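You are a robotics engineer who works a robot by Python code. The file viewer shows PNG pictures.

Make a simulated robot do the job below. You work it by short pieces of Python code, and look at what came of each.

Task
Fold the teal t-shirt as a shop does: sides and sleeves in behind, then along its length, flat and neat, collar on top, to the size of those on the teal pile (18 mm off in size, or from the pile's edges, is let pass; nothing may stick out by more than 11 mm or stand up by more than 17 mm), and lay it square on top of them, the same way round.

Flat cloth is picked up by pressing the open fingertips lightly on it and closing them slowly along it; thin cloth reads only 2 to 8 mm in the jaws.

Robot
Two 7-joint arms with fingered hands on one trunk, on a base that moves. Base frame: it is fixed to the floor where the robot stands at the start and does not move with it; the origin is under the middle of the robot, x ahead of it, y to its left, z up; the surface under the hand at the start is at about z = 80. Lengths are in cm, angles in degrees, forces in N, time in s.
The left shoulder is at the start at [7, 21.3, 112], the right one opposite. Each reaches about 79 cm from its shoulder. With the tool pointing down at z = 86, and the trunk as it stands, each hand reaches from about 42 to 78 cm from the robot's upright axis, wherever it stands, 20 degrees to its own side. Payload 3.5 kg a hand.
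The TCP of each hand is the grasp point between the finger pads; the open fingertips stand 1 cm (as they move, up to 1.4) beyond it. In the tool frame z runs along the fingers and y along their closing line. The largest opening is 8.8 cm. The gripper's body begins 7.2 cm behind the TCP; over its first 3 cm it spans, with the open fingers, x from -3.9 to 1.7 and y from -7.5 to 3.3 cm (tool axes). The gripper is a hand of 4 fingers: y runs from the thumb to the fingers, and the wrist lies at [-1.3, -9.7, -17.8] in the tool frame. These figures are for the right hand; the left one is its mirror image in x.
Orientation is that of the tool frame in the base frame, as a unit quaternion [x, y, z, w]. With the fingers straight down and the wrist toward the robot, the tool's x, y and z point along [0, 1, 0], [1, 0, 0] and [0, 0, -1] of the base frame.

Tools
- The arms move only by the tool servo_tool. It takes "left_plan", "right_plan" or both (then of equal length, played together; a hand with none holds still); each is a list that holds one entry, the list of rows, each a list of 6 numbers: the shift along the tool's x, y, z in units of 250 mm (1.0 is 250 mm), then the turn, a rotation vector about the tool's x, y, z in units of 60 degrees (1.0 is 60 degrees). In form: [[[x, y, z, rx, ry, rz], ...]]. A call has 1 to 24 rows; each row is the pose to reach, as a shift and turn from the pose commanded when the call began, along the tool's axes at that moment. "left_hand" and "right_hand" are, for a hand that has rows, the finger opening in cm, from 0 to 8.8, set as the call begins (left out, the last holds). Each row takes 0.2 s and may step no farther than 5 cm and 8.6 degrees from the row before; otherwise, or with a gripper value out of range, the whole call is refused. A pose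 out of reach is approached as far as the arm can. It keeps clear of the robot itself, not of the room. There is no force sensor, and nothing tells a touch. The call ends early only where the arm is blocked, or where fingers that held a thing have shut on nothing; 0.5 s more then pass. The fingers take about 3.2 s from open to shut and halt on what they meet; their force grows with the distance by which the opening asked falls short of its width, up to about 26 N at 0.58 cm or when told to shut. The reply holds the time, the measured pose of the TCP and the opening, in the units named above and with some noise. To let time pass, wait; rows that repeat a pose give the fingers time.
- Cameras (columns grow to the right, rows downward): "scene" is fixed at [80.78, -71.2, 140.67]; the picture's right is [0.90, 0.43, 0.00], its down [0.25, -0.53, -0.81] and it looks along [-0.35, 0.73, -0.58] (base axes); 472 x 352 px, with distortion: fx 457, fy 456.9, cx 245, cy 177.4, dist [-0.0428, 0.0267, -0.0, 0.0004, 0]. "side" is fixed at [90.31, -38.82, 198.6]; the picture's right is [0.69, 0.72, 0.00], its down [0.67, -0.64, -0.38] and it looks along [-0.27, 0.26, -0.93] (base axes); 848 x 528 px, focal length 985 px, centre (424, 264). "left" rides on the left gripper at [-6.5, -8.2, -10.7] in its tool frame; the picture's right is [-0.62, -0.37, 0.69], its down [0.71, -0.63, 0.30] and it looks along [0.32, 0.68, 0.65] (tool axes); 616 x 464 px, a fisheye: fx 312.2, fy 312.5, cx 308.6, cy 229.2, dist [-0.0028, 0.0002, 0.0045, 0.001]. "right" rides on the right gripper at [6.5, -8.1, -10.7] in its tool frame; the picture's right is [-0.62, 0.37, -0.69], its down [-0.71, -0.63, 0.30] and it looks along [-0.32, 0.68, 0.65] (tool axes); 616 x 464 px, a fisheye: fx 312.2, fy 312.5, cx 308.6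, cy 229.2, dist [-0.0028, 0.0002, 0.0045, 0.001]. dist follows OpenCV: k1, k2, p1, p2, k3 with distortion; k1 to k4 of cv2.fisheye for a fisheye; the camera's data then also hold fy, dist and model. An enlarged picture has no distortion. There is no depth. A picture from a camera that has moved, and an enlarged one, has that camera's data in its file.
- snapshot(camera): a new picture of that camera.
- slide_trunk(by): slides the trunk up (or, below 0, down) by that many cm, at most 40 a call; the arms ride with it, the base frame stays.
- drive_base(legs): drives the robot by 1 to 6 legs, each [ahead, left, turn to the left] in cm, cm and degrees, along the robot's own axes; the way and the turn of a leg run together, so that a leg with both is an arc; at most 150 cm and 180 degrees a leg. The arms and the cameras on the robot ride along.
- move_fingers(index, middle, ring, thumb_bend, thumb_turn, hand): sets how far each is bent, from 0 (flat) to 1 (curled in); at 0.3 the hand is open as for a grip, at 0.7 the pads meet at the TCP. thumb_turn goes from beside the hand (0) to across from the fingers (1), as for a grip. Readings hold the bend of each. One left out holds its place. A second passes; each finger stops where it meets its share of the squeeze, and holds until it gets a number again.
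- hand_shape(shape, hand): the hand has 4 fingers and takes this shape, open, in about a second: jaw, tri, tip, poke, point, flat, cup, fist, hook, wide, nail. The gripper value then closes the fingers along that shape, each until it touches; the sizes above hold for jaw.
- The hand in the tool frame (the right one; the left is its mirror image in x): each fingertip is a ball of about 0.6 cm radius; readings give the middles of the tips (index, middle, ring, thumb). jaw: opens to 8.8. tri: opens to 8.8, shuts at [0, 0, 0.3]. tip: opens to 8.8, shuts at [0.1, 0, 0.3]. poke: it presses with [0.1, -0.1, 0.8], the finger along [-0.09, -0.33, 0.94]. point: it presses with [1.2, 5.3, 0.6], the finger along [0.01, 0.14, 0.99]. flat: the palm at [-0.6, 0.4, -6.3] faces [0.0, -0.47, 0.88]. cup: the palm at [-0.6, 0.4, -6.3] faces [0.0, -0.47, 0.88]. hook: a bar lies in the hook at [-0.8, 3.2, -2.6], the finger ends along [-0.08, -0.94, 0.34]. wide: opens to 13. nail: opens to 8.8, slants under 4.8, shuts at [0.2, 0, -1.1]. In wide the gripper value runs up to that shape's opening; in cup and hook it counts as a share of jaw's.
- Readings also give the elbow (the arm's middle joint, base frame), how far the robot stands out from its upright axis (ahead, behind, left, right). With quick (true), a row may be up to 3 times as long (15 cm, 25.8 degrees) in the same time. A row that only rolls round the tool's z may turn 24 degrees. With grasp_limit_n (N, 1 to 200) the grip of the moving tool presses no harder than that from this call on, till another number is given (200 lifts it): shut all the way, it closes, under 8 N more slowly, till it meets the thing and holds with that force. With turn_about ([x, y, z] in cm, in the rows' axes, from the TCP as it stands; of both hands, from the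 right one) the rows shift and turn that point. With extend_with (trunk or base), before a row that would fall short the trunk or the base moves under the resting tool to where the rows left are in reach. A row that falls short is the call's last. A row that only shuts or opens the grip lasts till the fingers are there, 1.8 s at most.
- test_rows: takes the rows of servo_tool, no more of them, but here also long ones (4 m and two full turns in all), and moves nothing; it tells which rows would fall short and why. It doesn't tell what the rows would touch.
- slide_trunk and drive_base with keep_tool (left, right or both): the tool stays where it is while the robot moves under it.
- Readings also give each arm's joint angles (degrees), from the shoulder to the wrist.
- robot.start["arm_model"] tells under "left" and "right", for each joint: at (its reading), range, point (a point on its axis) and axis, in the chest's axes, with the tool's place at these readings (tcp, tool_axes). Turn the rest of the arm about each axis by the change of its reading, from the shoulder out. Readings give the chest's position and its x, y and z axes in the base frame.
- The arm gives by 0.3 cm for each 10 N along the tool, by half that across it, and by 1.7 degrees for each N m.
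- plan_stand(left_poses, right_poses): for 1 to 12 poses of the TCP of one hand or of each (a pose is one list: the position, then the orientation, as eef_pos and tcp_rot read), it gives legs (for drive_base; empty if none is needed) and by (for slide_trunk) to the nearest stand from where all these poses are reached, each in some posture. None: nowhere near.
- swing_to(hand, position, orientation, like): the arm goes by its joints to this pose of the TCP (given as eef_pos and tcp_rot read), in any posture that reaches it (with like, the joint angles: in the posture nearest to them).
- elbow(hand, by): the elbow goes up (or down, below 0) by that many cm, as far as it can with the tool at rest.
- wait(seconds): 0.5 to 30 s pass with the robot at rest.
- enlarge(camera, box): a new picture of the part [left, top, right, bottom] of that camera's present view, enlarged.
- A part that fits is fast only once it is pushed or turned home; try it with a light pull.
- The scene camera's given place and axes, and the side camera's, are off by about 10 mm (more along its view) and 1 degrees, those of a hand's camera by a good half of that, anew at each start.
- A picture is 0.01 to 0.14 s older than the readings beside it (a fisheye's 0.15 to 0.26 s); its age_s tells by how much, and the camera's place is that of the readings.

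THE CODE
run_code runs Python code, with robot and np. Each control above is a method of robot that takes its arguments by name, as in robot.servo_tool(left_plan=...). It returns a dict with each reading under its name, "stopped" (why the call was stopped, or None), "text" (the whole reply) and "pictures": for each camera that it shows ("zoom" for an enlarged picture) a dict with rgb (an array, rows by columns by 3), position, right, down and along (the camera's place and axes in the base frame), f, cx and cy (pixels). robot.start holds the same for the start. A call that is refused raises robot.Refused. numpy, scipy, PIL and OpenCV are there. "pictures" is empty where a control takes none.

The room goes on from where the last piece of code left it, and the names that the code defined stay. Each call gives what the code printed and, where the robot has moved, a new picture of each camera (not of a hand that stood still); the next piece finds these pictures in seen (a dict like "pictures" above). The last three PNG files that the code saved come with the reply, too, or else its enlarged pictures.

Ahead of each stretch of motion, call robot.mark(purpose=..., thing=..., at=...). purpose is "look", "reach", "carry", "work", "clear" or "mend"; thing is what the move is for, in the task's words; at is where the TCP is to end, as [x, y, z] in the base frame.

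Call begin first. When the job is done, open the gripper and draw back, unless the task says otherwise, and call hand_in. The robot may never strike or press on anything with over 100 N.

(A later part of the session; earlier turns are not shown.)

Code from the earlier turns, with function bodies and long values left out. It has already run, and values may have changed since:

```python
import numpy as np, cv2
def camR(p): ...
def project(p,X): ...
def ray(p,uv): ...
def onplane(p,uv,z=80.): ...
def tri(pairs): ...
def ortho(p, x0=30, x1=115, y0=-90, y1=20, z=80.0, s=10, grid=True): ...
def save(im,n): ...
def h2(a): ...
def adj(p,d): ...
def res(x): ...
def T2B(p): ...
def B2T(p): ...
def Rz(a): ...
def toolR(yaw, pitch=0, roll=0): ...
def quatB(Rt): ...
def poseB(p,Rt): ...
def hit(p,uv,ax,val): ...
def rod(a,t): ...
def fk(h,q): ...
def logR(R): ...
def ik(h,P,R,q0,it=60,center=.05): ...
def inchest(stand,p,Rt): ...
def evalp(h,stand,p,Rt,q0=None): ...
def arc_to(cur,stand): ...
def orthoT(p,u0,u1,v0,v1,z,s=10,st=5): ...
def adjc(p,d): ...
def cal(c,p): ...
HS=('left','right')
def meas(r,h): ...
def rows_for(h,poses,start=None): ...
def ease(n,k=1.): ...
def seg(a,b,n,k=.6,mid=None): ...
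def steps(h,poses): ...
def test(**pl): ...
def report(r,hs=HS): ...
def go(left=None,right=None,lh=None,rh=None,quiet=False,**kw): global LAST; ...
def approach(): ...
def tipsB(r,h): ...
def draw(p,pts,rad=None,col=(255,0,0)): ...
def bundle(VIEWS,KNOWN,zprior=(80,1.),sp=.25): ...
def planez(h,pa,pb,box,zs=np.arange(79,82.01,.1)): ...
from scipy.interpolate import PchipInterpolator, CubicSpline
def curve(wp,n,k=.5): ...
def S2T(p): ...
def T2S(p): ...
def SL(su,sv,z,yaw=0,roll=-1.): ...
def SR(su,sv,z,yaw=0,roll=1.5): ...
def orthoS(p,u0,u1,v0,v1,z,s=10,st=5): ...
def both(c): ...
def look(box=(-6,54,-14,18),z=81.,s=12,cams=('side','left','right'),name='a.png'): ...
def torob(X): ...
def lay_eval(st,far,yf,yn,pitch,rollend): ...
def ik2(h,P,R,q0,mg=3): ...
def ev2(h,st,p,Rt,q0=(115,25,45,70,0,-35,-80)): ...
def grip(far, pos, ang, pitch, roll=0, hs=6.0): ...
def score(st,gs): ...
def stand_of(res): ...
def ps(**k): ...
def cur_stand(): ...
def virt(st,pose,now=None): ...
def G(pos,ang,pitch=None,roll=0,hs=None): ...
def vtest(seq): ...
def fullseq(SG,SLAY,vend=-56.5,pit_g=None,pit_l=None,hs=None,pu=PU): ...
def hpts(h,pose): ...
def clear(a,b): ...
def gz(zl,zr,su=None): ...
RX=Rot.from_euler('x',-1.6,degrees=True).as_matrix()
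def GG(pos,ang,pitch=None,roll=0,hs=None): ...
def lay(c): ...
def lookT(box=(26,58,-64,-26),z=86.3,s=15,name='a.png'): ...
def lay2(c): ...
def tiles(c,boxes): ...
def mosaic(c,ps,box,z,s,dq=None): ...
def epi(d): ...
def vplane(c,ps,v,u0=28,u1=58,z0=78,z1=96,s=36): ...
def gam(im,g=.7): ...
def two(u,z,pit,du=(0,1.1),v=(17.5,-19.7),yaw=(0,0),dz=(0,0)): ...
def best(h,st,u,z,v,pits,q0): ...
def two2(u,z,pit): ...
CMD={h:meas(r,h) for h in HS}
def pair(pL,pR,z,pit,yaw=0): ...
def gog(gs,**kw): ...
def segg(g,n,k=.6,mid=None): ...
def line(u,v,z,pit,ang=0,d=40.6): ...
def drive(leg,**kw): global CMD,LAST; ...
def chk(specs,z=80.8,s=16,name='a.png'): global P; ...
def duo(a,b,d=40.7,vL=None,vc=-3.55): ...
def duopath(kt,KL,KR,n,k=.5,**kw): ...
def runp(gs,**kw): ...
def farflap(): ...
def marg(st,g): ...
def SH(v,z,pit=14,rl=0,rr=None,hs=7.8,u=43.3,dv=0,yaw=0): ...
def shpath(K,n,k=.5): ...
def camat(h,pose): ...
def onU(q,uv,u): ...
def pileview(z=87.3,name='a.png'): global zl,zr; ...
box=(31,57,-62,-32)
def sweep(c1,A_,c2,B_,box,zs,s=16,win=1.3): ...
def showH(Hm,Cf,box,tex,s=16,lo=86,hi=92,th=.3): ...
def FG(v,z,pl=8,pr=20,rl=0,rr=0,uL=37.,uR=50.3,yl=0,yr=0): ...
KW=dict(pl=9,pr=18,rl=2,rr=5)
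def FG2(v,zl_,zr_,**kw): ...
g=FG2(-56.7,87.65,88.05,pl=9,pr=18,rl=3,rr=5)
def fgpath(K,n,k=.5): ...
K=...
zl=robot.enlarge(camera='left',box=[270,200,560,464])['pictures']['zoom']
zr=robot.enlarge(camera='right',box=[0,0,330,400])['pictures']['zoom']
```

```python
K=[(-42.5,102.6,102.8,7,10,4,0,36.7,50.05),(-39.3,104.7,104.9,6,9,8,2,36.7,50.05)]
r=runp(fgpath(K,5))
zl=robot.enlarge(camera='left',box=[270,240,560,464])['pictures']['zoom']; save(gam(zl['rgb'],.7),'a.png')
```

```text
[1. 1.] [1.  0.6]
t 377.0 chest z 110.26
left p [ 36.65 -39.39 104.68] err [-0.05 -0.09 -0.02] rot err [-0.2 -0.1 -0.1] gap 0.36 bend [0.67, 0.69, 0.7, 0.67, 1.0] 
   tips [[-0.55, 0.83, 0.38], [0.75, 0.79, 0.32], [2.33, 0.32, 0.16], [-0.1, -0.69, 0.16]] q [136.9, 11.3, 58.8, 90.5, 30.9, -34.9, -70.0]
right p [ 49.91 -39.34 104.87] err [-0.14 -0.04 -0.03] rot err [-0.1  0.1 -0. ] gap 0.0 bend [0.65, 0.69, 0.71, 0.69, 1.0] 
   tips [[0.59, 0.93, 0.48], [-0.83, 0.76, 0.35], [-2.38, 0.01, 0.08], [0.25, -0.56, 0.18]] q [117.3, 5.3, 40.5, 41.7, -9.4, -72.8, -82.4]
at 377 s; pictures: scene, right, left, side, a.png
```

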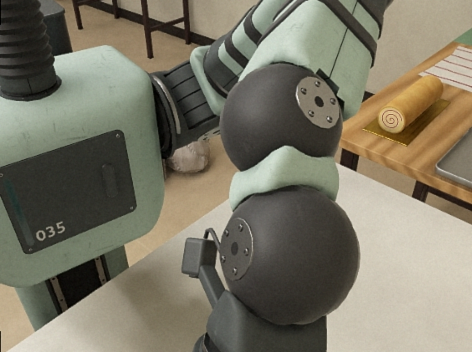

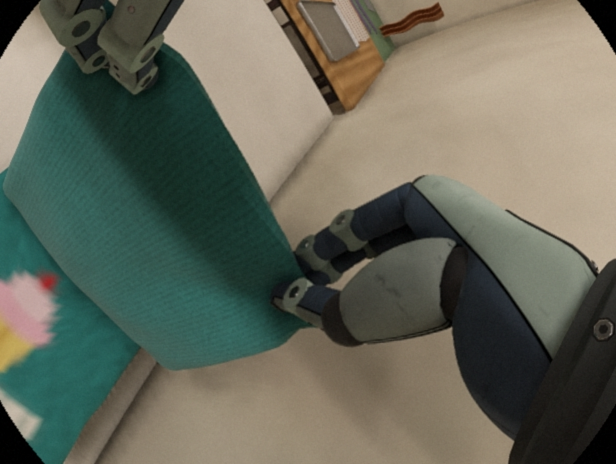

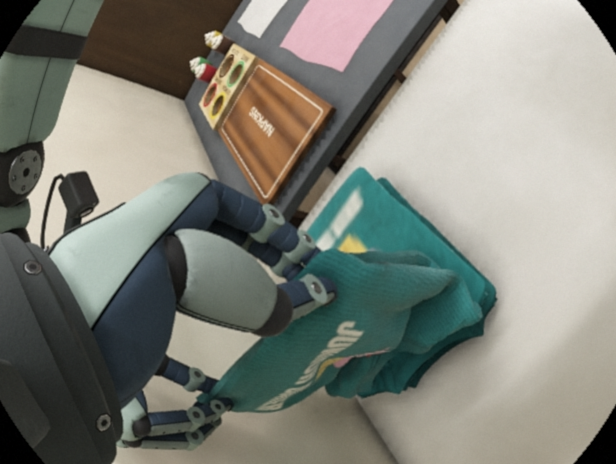

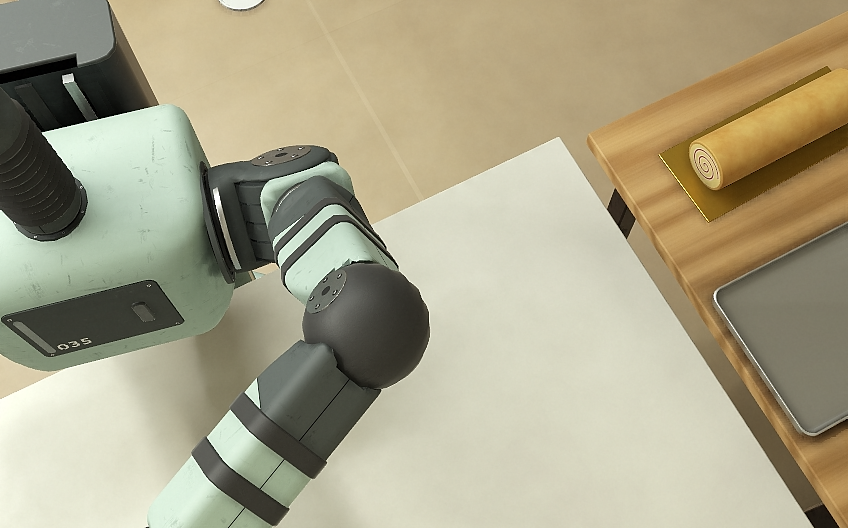

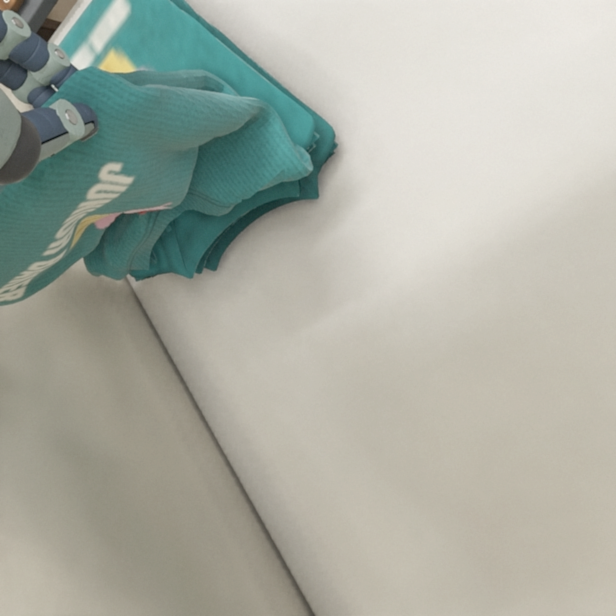

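```python
kw=dict(pl=6,pr=9,rl=8,rr=2,uL=36.7,uR=50.05)
gs=[FG2(v,104.8,105.0,**kw) for v in (-41.6,-38.2,-41.6,-38.2,-41.6,-39.5)]
r=runp(gs,quiet=True); print(r['left_finger_gap'],r['right_finger_gap'])
K=[(-39.5,104.8,105.0,6,9,8,2,36.7,50.05),(-45,102,102.2,7,11,2,0,36.7,50.05),(-51,96.3,96.5,8,14,-4,-4,36.7,50.05),(-56.0,90,90.2,9,16,-8,-8,36.7,50.05)]
r=runp(fgpath(K,15))
zl=robot.enlarge(camera='left',box=[270,200,616,464])['pictures']['zoom']; save(gam(zl['rgb'],.7),'a.png')
zr=robot.enlarge(camera='right',box=[60,0,420,350])['pictures']['zoom']; save(gam(zr['rgb'],.7),'b.png')
```

```text
[3.4 0. ] [3.4 0. ]
0.36 0.0
[2.  1.5] [2.  1.2]
t 384.1 chest z 110.28
left p [ 36.65 -56.17  89.97] err [-0.05 -0.17 -0.03] rot err [ 0.3  0.1 -0.2] gap 0.27 bend [0.66, 0.68, 0.7, 0.68, 1.0] 
   tips [[-0.68, 0.88, 0.31], [0.79, 0.79, 0.35], [2.33, 0.32, 0.16], [-0.12, -0.63, 0.18]] q [109.4, -8.4, 57.9, 72.4, 15.5, -9.5, -72.1]
right p [ 49.91 -56.03  90.12] err [-0.14 -0.03 -0.08] rot err [0.3 0.2 0.1] gap 0.0 bend [0.65, 0.69, 0.72, 0.7, 1.0] 
   tips [[0.6, 0.9, 0.39], [-0.7, 0.76, 0.37], [-2.25, 0.01, 0.18], [0.25, -0.56, 0.18]] q [108.8, 15.8, 19.9, 45.8, -21.2, -61.1, -98.7]
at 385 s; pictures: scene, right, left, side, a.png, b.png
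```

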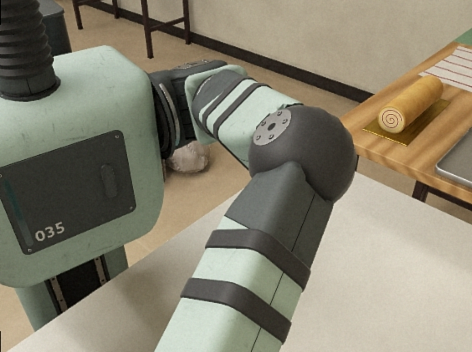

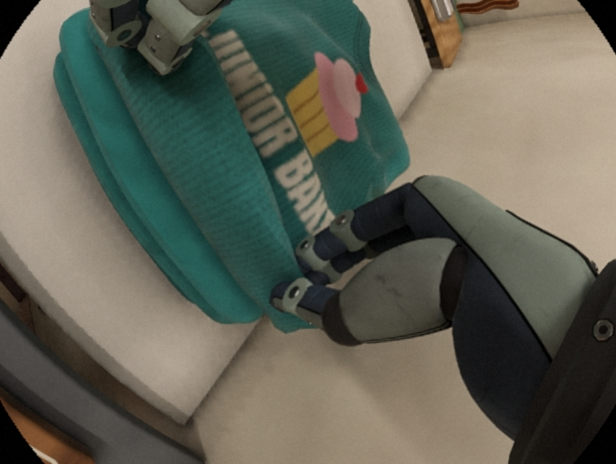

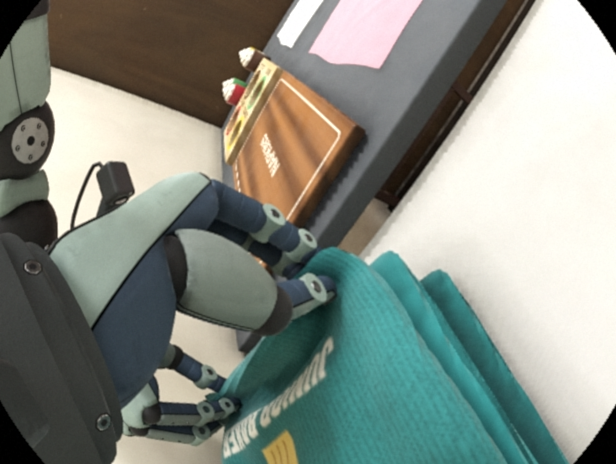

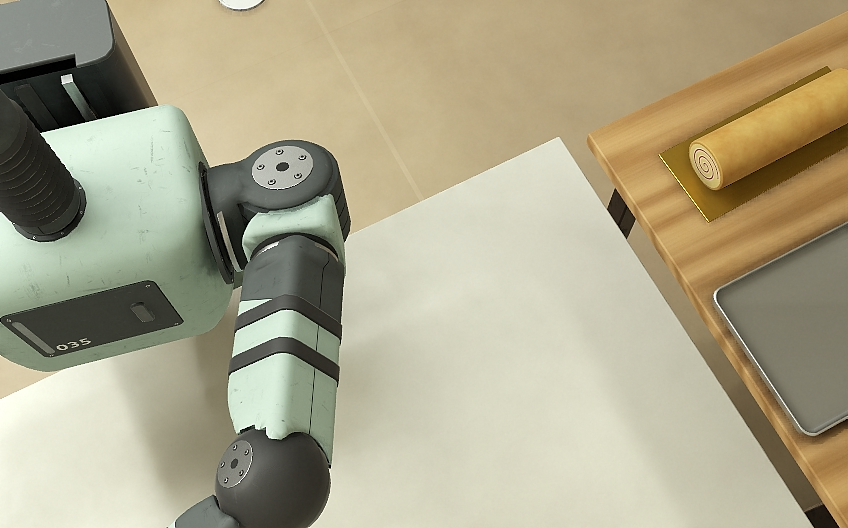

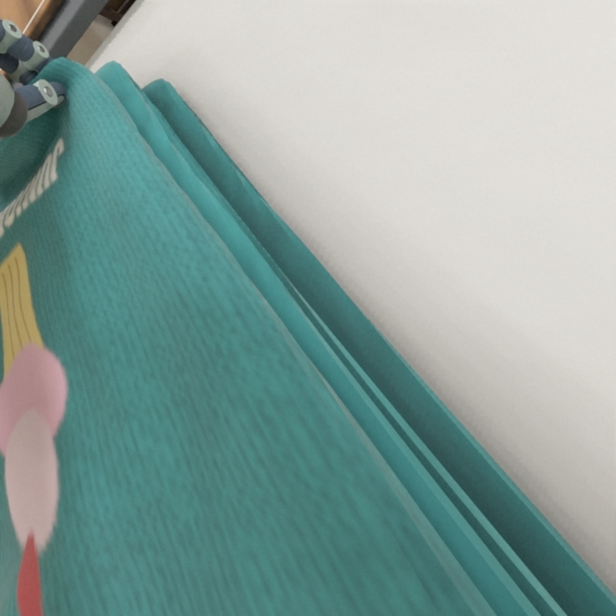

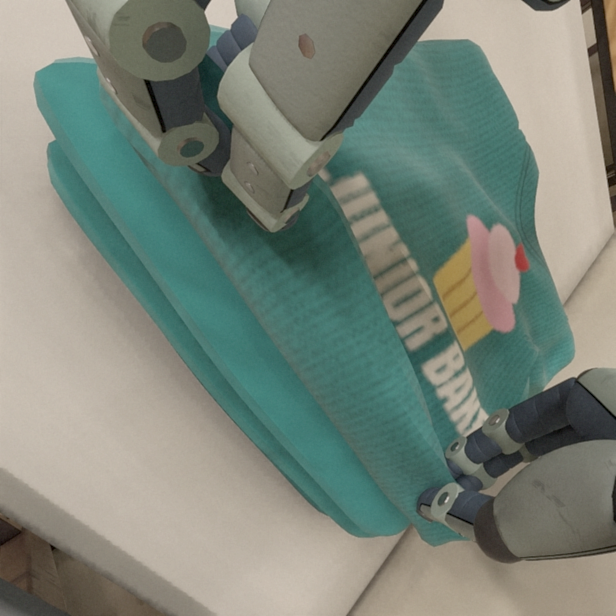

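```python
ql,qr=cal('left',zl),cal('right',zr)
for nm,a,b in (('cup base near',(19,244),(434,270)),('pink near',(67,378),(474,214)),('cherry',(30,575),(522,260)),('J',(62,143),(333,180))):
    X,e=tri([(ql,a),(qr,b)]); print(nm,B2T(X).round(1),np.round(e,1))
zr2=robot.enlarge(camera='right',box=[260,0,420,230])['pictures']['zoom']; save(gam(zr2['rgb'],.7),'a.png')
save(np.hstack([gam(orthoT(cal('left',zl),30,57,-62,-30,88.7,18),.7),gam(orthoT(cal('right',zr),30,57,-62,-30,88.7,18),.7)]),'b.png')
print(B2T(qr['position']).round(1),B2T(ql['position']).round(1))
```

```text
cup base near [ 42.3 -50.5  90. ] [1.8 1.8]
pink near [ 41.  -46.   89.9] [10.6  6.1]
cherry [ 44.4 -42.8  90.2] [10.1  3.4]
J [ 38.1 -53.1  89.4] [ 8.3 15.1]
[ 41.  -63.   99.3] [ 28.6 -46.   98.3]
at 385 s; pictures: a.png, b.png
```

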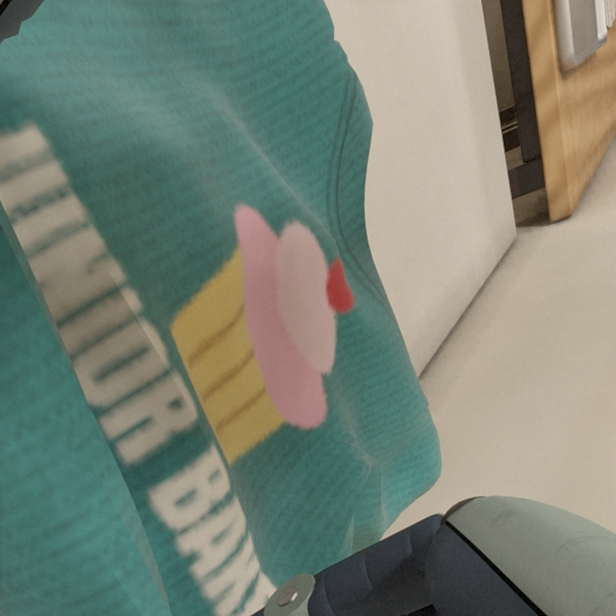

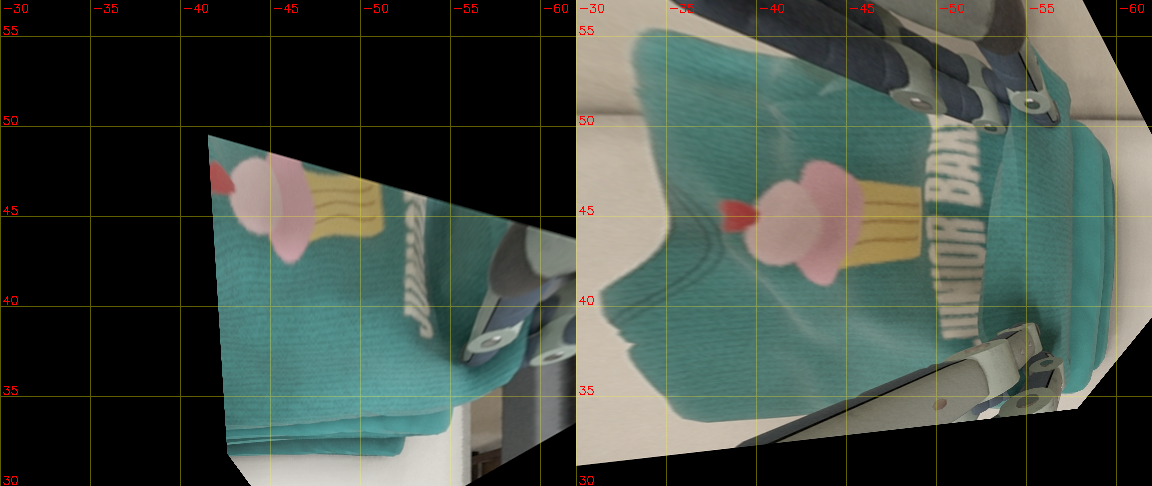

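```python
g=FG2(-56.2,88.7,88.9,pl=9,pr=17,rl=-8,rr=-8,uL=36.7,uR=50.05)
r=runp(segg(g,3),quiet=True)
TB_=[[150,0,290,130],[250,0,400,130],[200,90,330,220],[290,90,430,220],[230,160,380,280]]
TA=tiles('right',TB_)
g=FG2(-56.2,88.7,88.9,pl=9,pr=17,rl=-2,rr=4,uL=36.7,uR=50.05)
r=runp(segg(g,4),quiet=True); robot.wait(seconds=.5)
TB=tiles('right',[[130,0,270,130],[230,0,380,130],[180,70,310,200],[270,70,410,200],[210,140,360,260]])
zs=np.arange(85,93,.1); SC=sweep('right',TA,'right',TB,box,zs)
Hm=zs[SC.argmax(0)]; Cf=SC.max(0)
save(cv2.resize(showH(Hm,Cf,box,mosaic('right',TA,box,89.3,16)[0]),None,fx=1.4,fy=1.4),'a.png')
print(np.percentile(Cf,[25,50,75]),B2T(cal('right',TA[0])['position']).round(1),B2T(cal('right',TB[0])['position']).round(1))
```

```text
[0.6 0. ] [0.6 0.4]
[0.  1.9] [0.  3.7]
[0.         0.25879237 0.54445755] [ 40.8 -63.1  98. ] [ 40.8 -64.9  96.4]
at 388 s; pictures: scene, right, left, side, a.png
```

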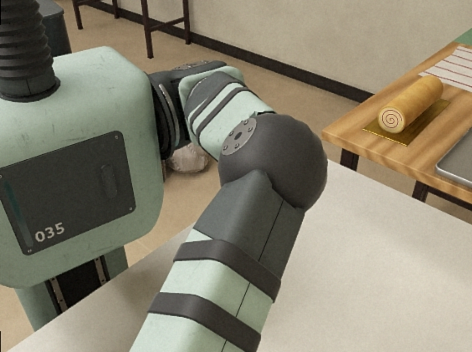

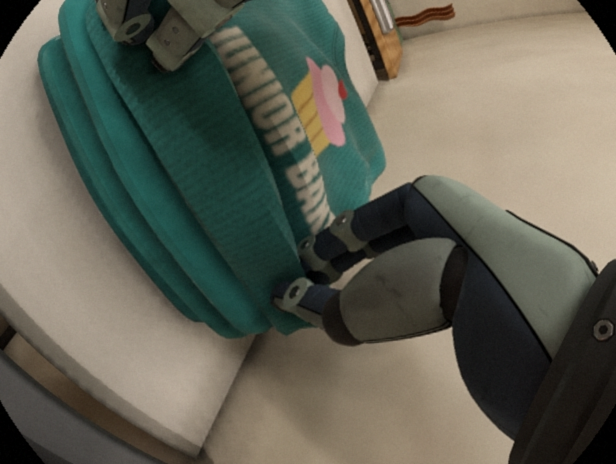

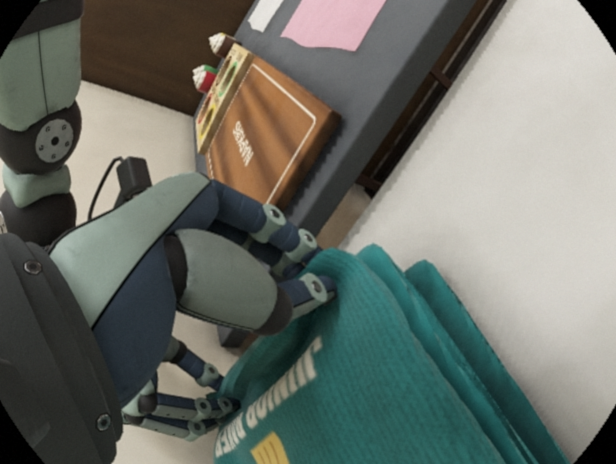

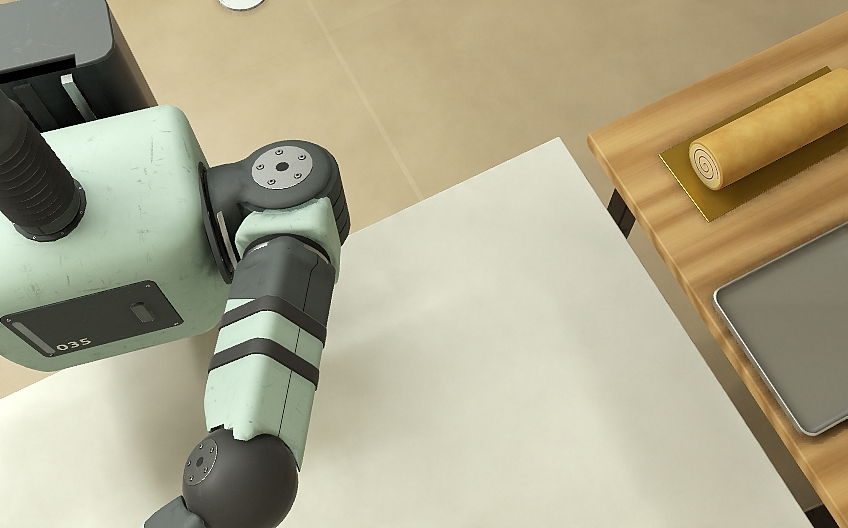

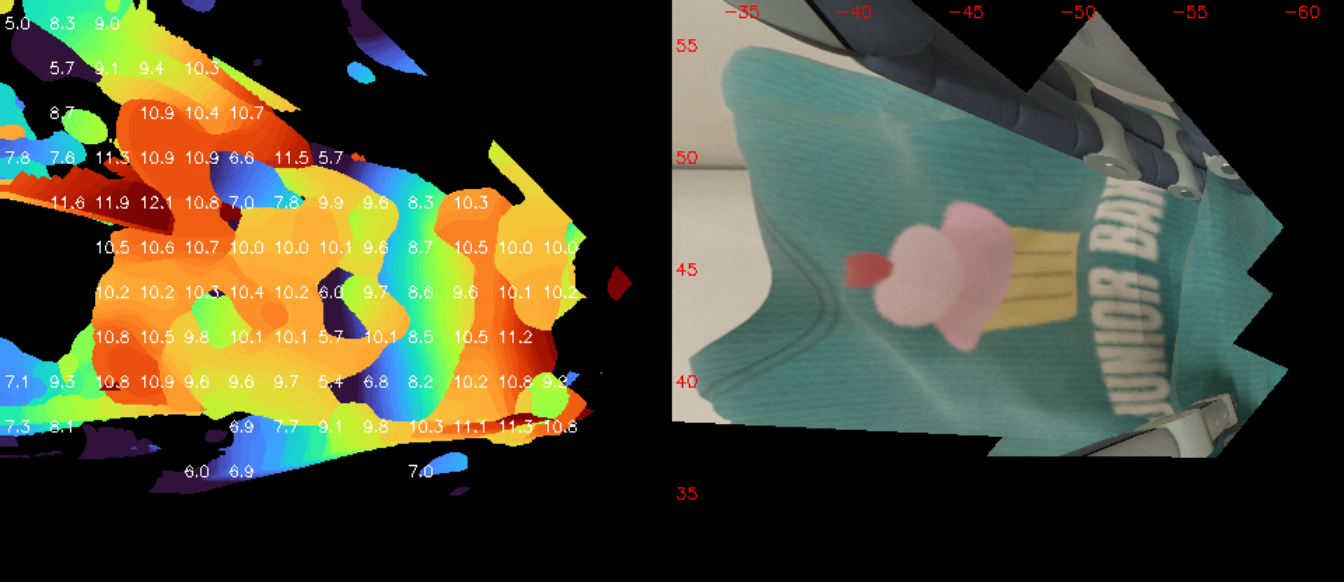

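```python
robot.mark(purpose='clear',thing='teal t-shirt',at=[float(x) for x in T2B([52,-46,100])])
g=FG2(-57.7,88.9,89.1,pl=9,pr=18,rl=-2,rr=2,uL=36.7,uR=50.05)
r=runp(segg(g,7,0),lh=3.6,rh=3.6,quiet=True)
g={'left':(np.array([36,-38,99.]),toolR(-80,8,12)@RX),'right':(np.array([52,-48,100.]),toolR(90,14,-10)@RX)}
gs=segg(g,14,mid={h:CMD[h][0]+[0,0,12] for h in HS})
print(min(clear(x['left'],x['right']) for x in gs))
r=runp(gs,quiet=True)
def boxes_for(c,box,z,n=(2,2),pad=8):
    q=cal(c,robot.snapshot(camera=c)['pictures'][c]); u0,u1,v0,v1=box; out=[]
    for i in range(n[0]):
        for j in range(n[1]):
            us=np.linspace(u0+(u1-u0)*i/n[0],u0+(u1-u0)*(i+1)/n[0],4); vs=np.linspace(v0+(v1-v0)*j/n[1],v0+(v1-v0)*(j+1)/n[1],4)
            uv=project(q,T2B(np.array([[u,v,z] for u in us for v in vs])))
            b=[max(0,uv[:,0].min()-pad),max(0,uv[:,1].min()-pad),min(616,uv[:,0].max()+pad),min(464,uv[:,1].max()+pad)]
            if b[2]-b[0]>20 and b[3]-b[1]>20: out.append([int(x) for x in b])
    return out
PB=(33,55,-60,-33)
TA=tiles('right',boxes_for('right',PB,89,(2,3))); TL=tiles('left',boxes_for('left',PB,89,(2,2)))
save(np.hstack([gam(np.clip(mosaic(c,T_,(30,57,-63,-30),89,20)[0],0,255)) for c,T_ in (('left',TL),('right',TA))]),'a.png')
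```

```text
[0.2 0. ] [0.2 0.3]
3.359552731686603
[2.5 1.5] [1.5 1.2]
at 393 s; pictures: scene, right, left, side, a.png
```

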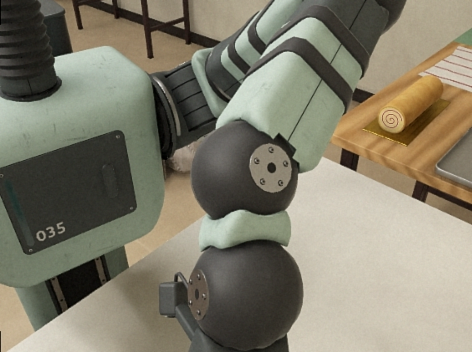

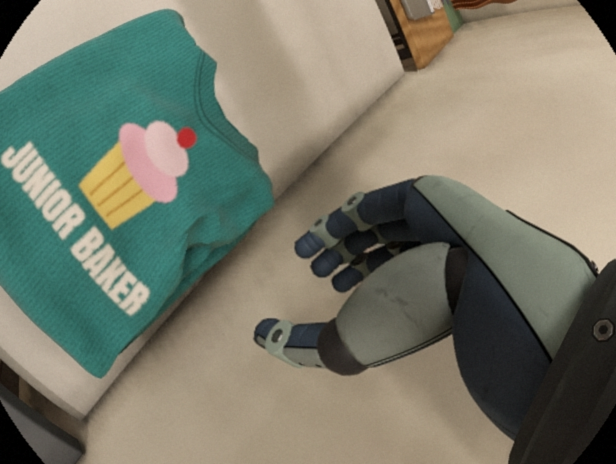

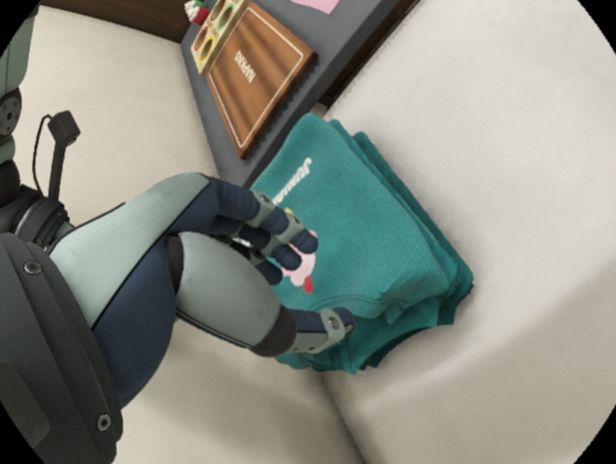

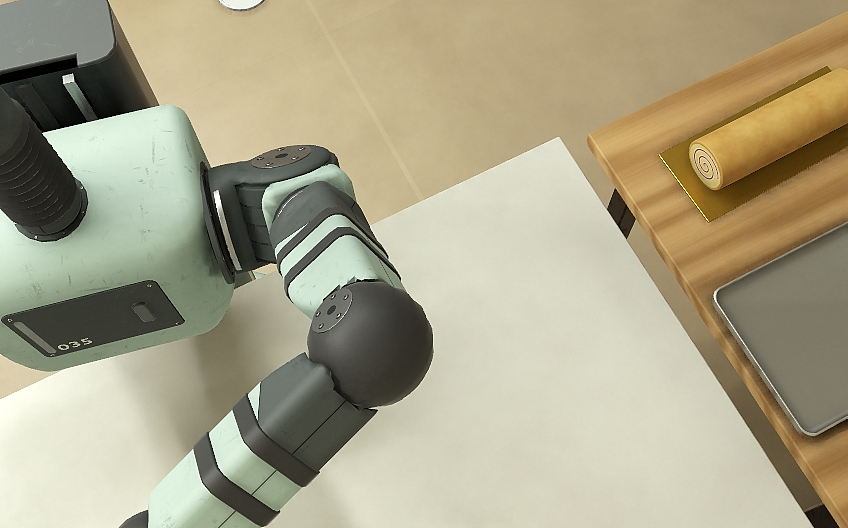

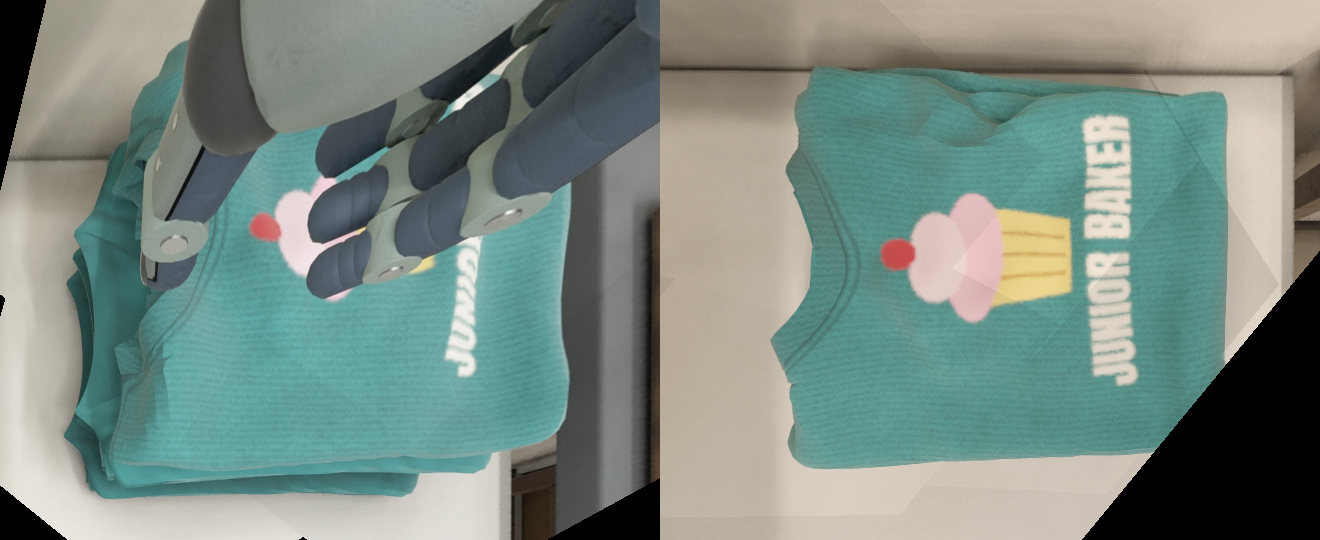

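```python
a=(CMD['right'][0]+[0,3.8,0],CMD['right'][1]); b=(CMD['left'][0]+[0,3.8,0],CMD['left'][1])
robot.mark(purpose='reach',thing='teal t-shirt shoulders',at=[float(x) for x in T2B([51.5,-38,89])])
r=go(right=seg(CMD['right'],a,4),left=seg(CMD['left'],b,4),quiet=True)
robot.wait(seconds=.5)
TB=tiles('right',boxes_for('right',PB,89,(2,3))); TL2=tiles('left',boxes_for('left',PB,89,(2,2)))
zs=np.arange(84.5,92.3,.1); SC=sweep('right',TA,'right',TB,box,zs)
Hm=zs[SC.argmax(0)]; Cf=SC.max(0)
save(cv2.resize(showH(Hm,Cf,box,mosaic('right',TA,box,89.3,16)[0],th=.5),None,fx=1.4,fy=1.4),'a.png')
SL=sweep('left',TL,'left',TL2,box,zs); HL=zs[SL.argmax(0)]; CL=SL.max(0)
save(cv2.resize(showH(HL,CL,box,mosaic('left',TL2,box,89.3,16)[0],th=.5),None,fx=1.4,fy=1.4),'b.png')
zl=robot.enlarge(camera='left',box=[260,200,470,360])['pictures']['zoom']; save(gam(zl['rgb'],.7),'c.png')
```

```text
at 395 s; pictures: scene, right, left, side, a.png, b.png, c.png
```

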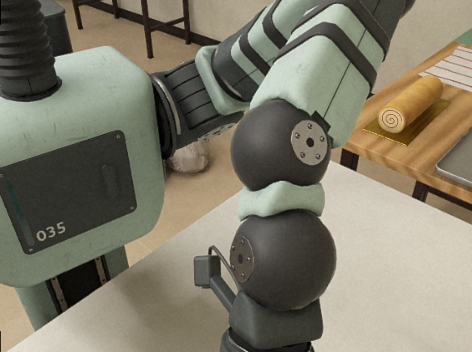

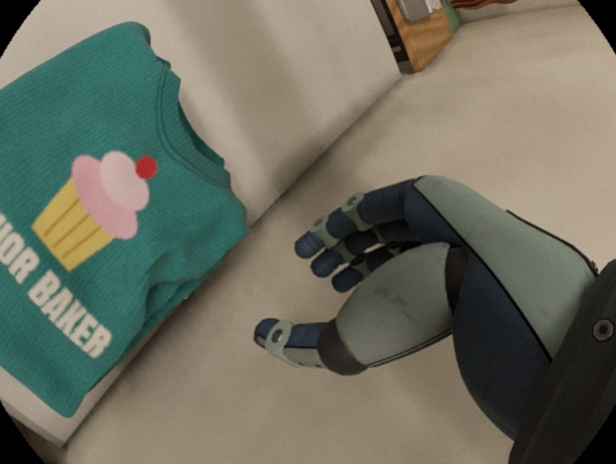

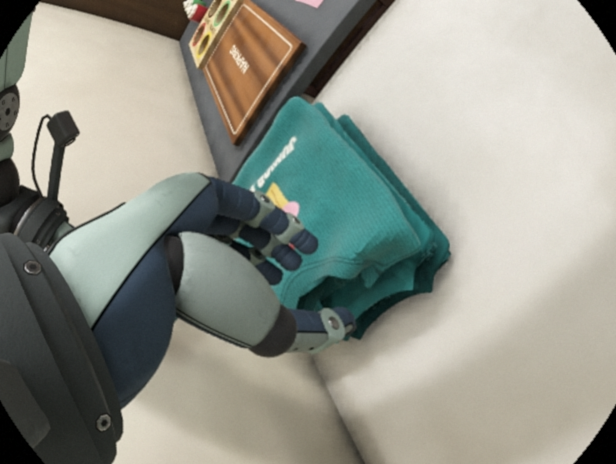

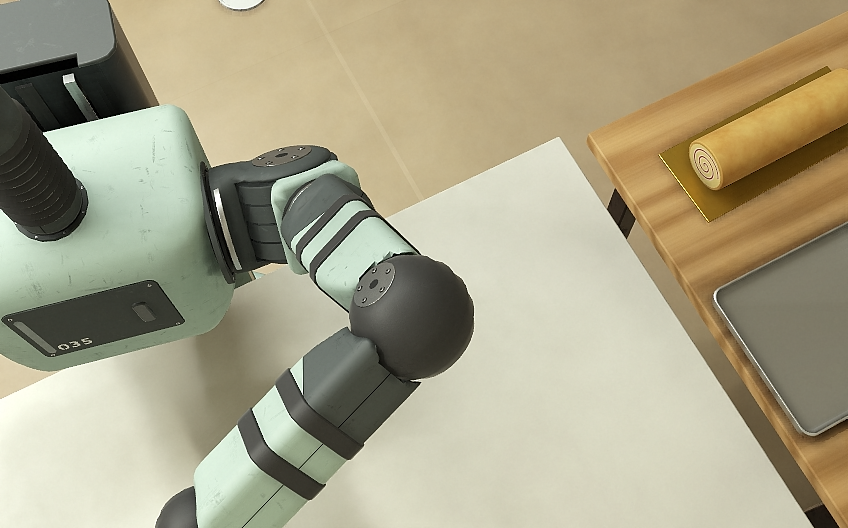

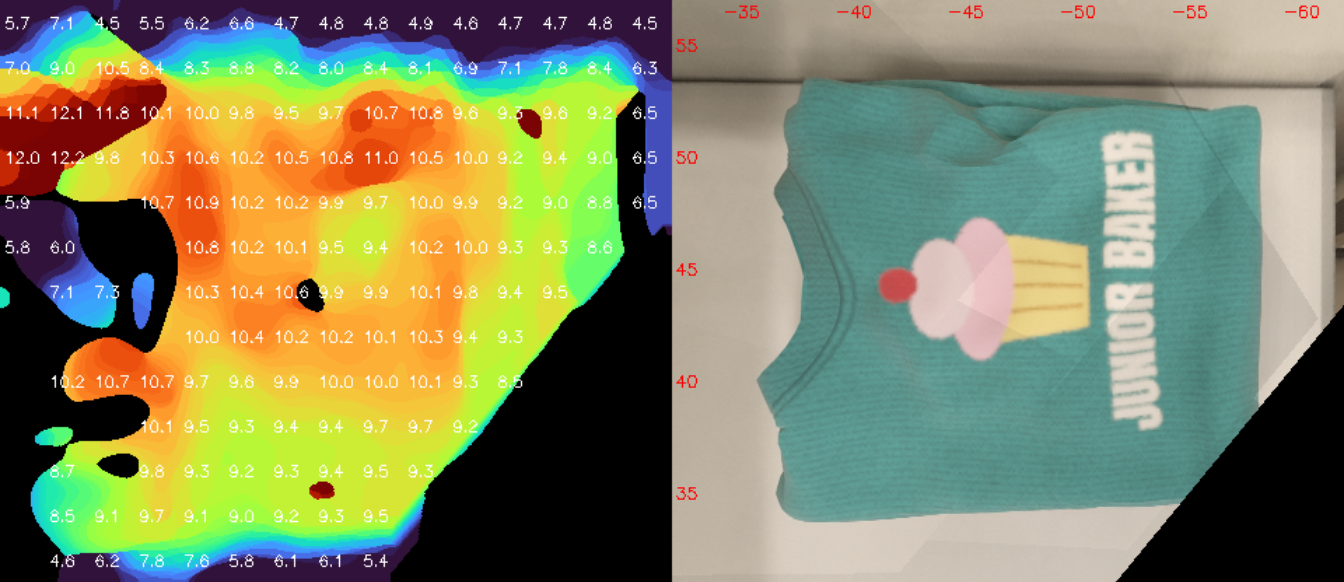

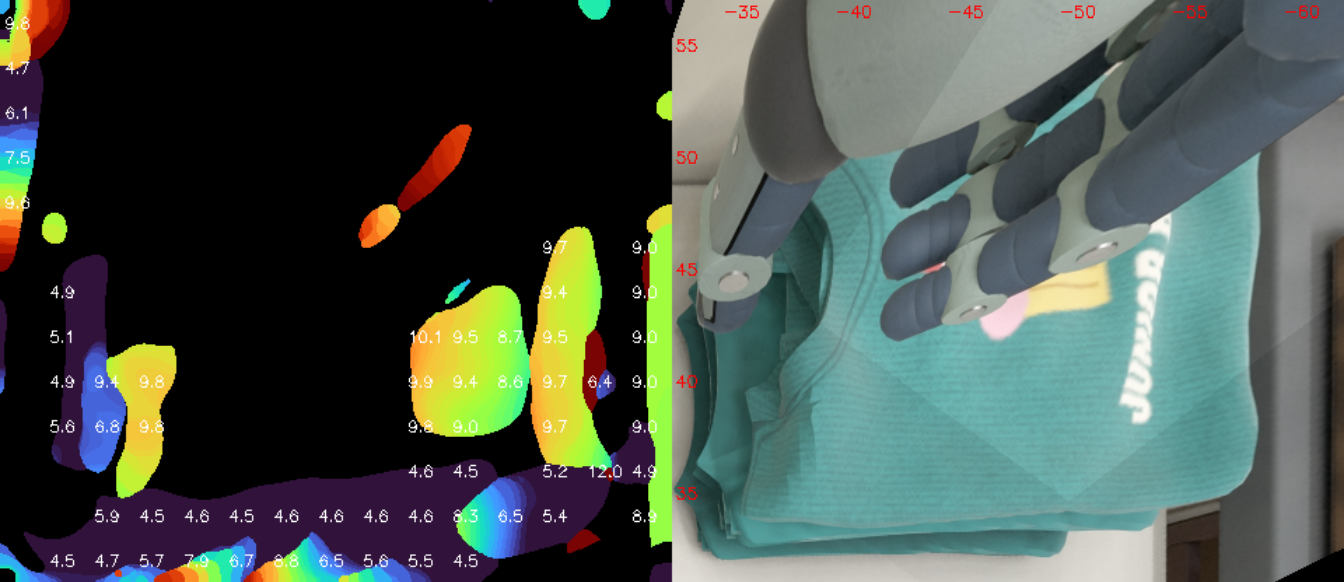

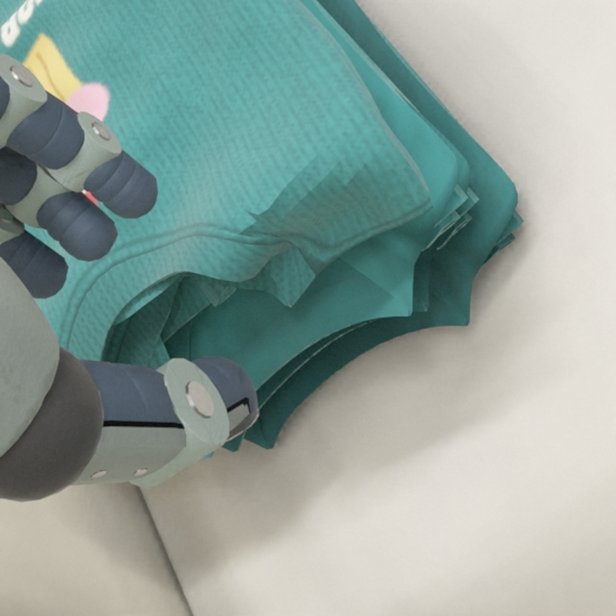

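```python
a=(np.array([47,-16,91.5]),toolR(-90,8,0))
pl=seg(CMD['left'],a,10,mid=[40,-22,99])
print(min(clear(x,CMD['right']) for x in pl)); t=test(left=pl)
robot.mark(purpose='look',thing='teal t-shirt on the pile',at=[float(x) for x in T2B(a[0])])
r=go(left=pl,quiet=True)
q=cal('left',robot.snapshot(camera='left')['pictures']['left'])
uv=project(q,T2B(np.array([[u,v,z] for u in (32,56) for v in (-33,-59) for z in (82,92)]))); print(uv.min(0),uv.max(0),B2T(q['position']).round(1))
b=[int(max(0,uv[:,0].min())),int(max(0,uv[:,1].min())),int(uv[:,0].max()),int(uv[:,1].max())]
ze=robot.enlarge(camera='left',box=b)['pictures']['zoom']; save(gam(ze['rgb'],.7),'a.png')
save(vplane('left',[ze],-37.5,z0=80,z1=98),'b.png')
```

```text
9.345072894771898
every row is in reach
left fingertips at the last pose, as now bent (base frame): [[89.9, -45.0, 91.1], [91.3, -45.4, 91.3], [92.5, -45.9, 91.8], [91.8, -40.5, 91.3]]
[185.85870933  -9.9611351 ] [402.3817265  233.98550827] [ 39.   -7.6 101.5]
at 398 s; pictures: scene, left, side, a.png, b.png
```

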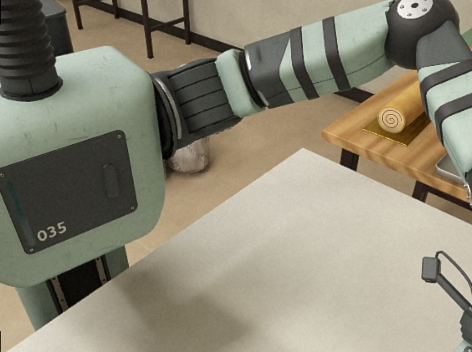

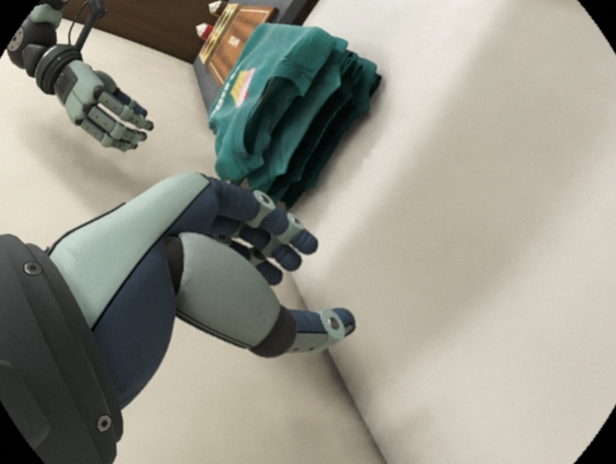

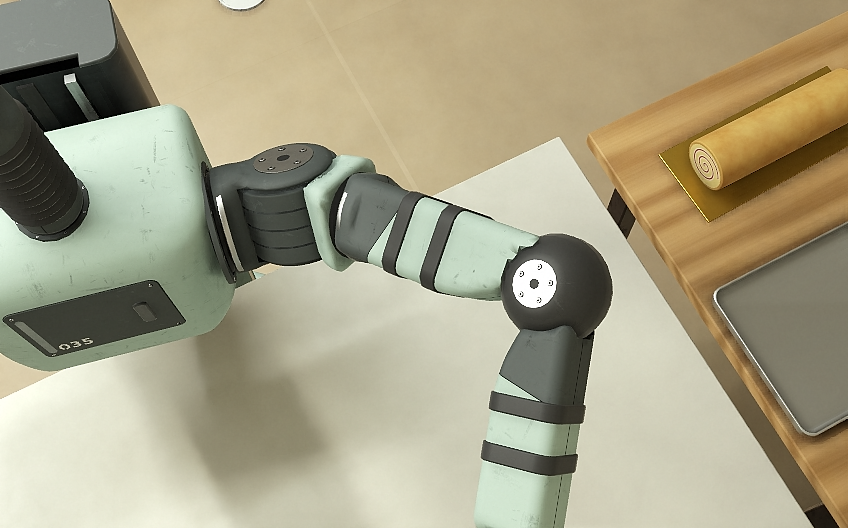

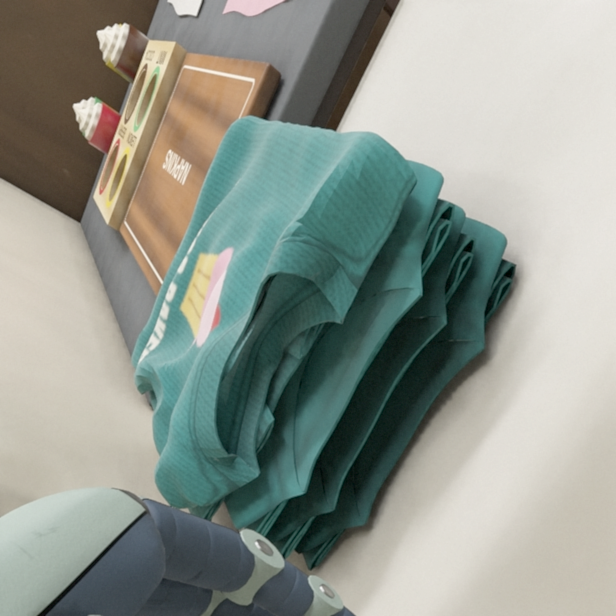

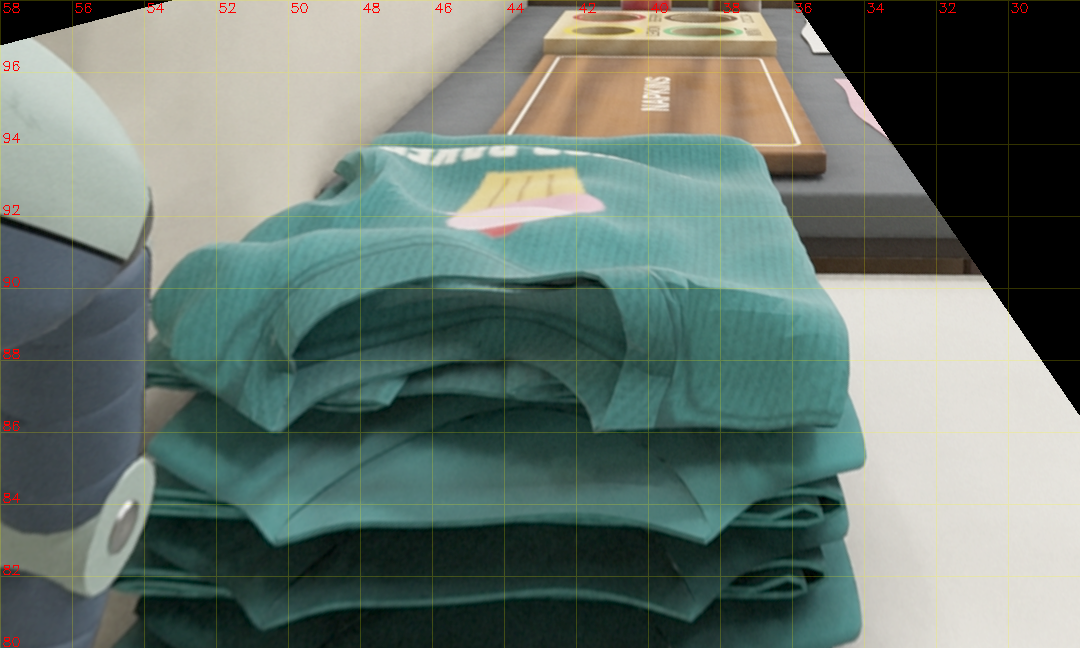

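```python
robot.mark(purpose='work',thing='teal t-shirt collar edge',at=[float(x) for x in T2B([38.5,-29,86])])
r=robot.hand_shape(shape='flat',hand='left'); LAST=r
print(r['left_fingertips'],r['left_bend'],r['left_shape'],r['stopped'])
print(B2T(tipsB(r,'left')).round(1),meas(r,'left')[0].round(1))
for c in HS: seen[c]=robot.snapshot(camera=c)['pictures'][c]
save(seen['left']['rgb'],'a.png')
```

```text
[[-0.87, 7.82, -1.81], [0.91, 8.68, -1.42], [2.7, 7.92, -1.67], [-3.89, 4.35, -3.77]] [0.03, 0.02, 0.03, 0.71, 0.21] flat None
[[ 45.9 -24.   93.2]
 [ 47.7 -24.9  93.1]
 [ 49.5 -24.1  93.6]
 [ 42.6 -20.6  94.8]] [ 47.  -16.2  91.5]
at 399 s; pictures: scene, left, side, a.png
```

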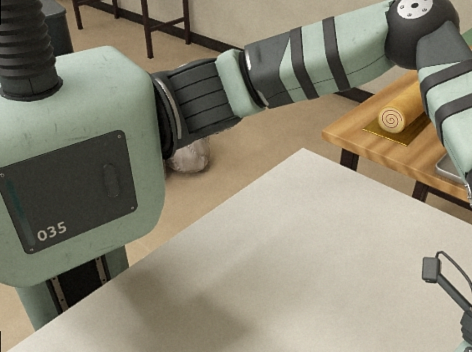

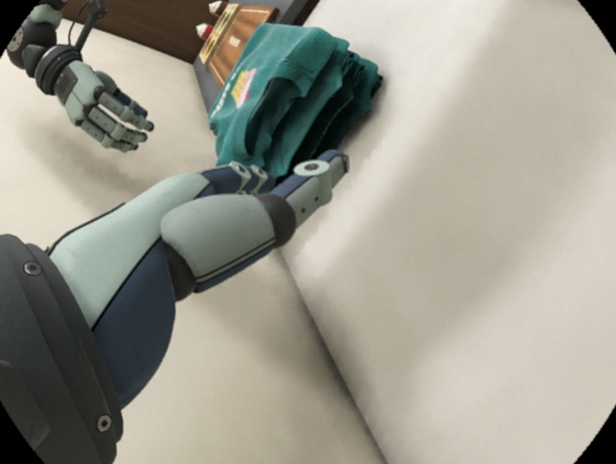

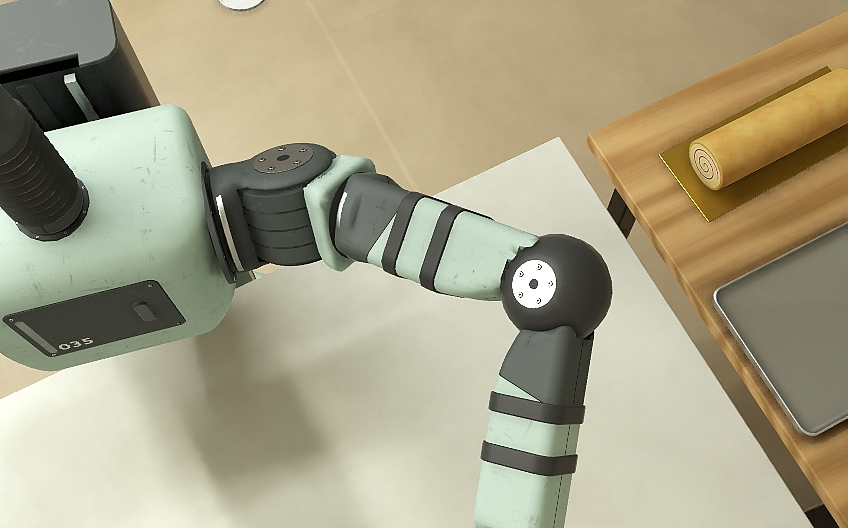

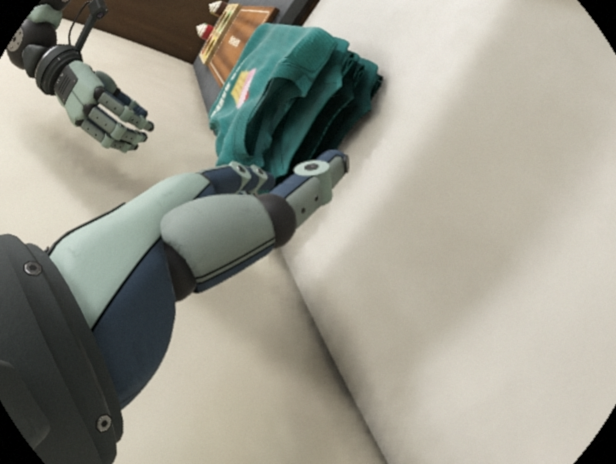

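```python
MID=np.array([0.91,8.68,-1.42])
def FT(u,v,z,rl=0,pit=1,yaw=-90):
    R=toolR(yaw,pit,rl); return (np.array([u,v,z],float)-R@MID,R)
def tipsT(): return B2T(tipsB(LAST,'left')).round(2)
a=FT(38.8,-36.4,89.2); b=FT(38.8,-37.3,88.1); c=FT(38.8,-38.25,87.05); d=FT(38.8,-36.2,87.05)
pl=seg(CMD['left'],a,9,mid=[41,-26,90])+[((a[0]+b[0])/2,b[1]),b,((b[0]+c[0])/2,b[1]),c,c]
print(steps('left',pl)); t=test(left=pl+[d])
r=go(left=pl,quiet=True); print(tipsT(),(meas(r,'left')[0]-c[0]).round(2),r['left_bend'])
```

```text
(np.float64(2.5091982047900614), np.float64(1.0404334573122194))
every row is in reach
left fingertips at the last pose, as now bent (base frame): [[75.9, -58.5, 87.4], [77.4, -59.9, 87.0], [79.4, -59.6, 87.3], [74.0, -54.4, 89.3]]
[[ 36.92 -37.81  87.82]
 [ 38.77 -38.86  87.48]
 [ 40.63 -37.95  87.77]
 [ 34.4  -34.52  89.62]] [-0.05 -0.19  0.12] [0.0, 0.0, 0.0, 0.32, 0.0]
at 402 s; pictures: scene, left, side
```

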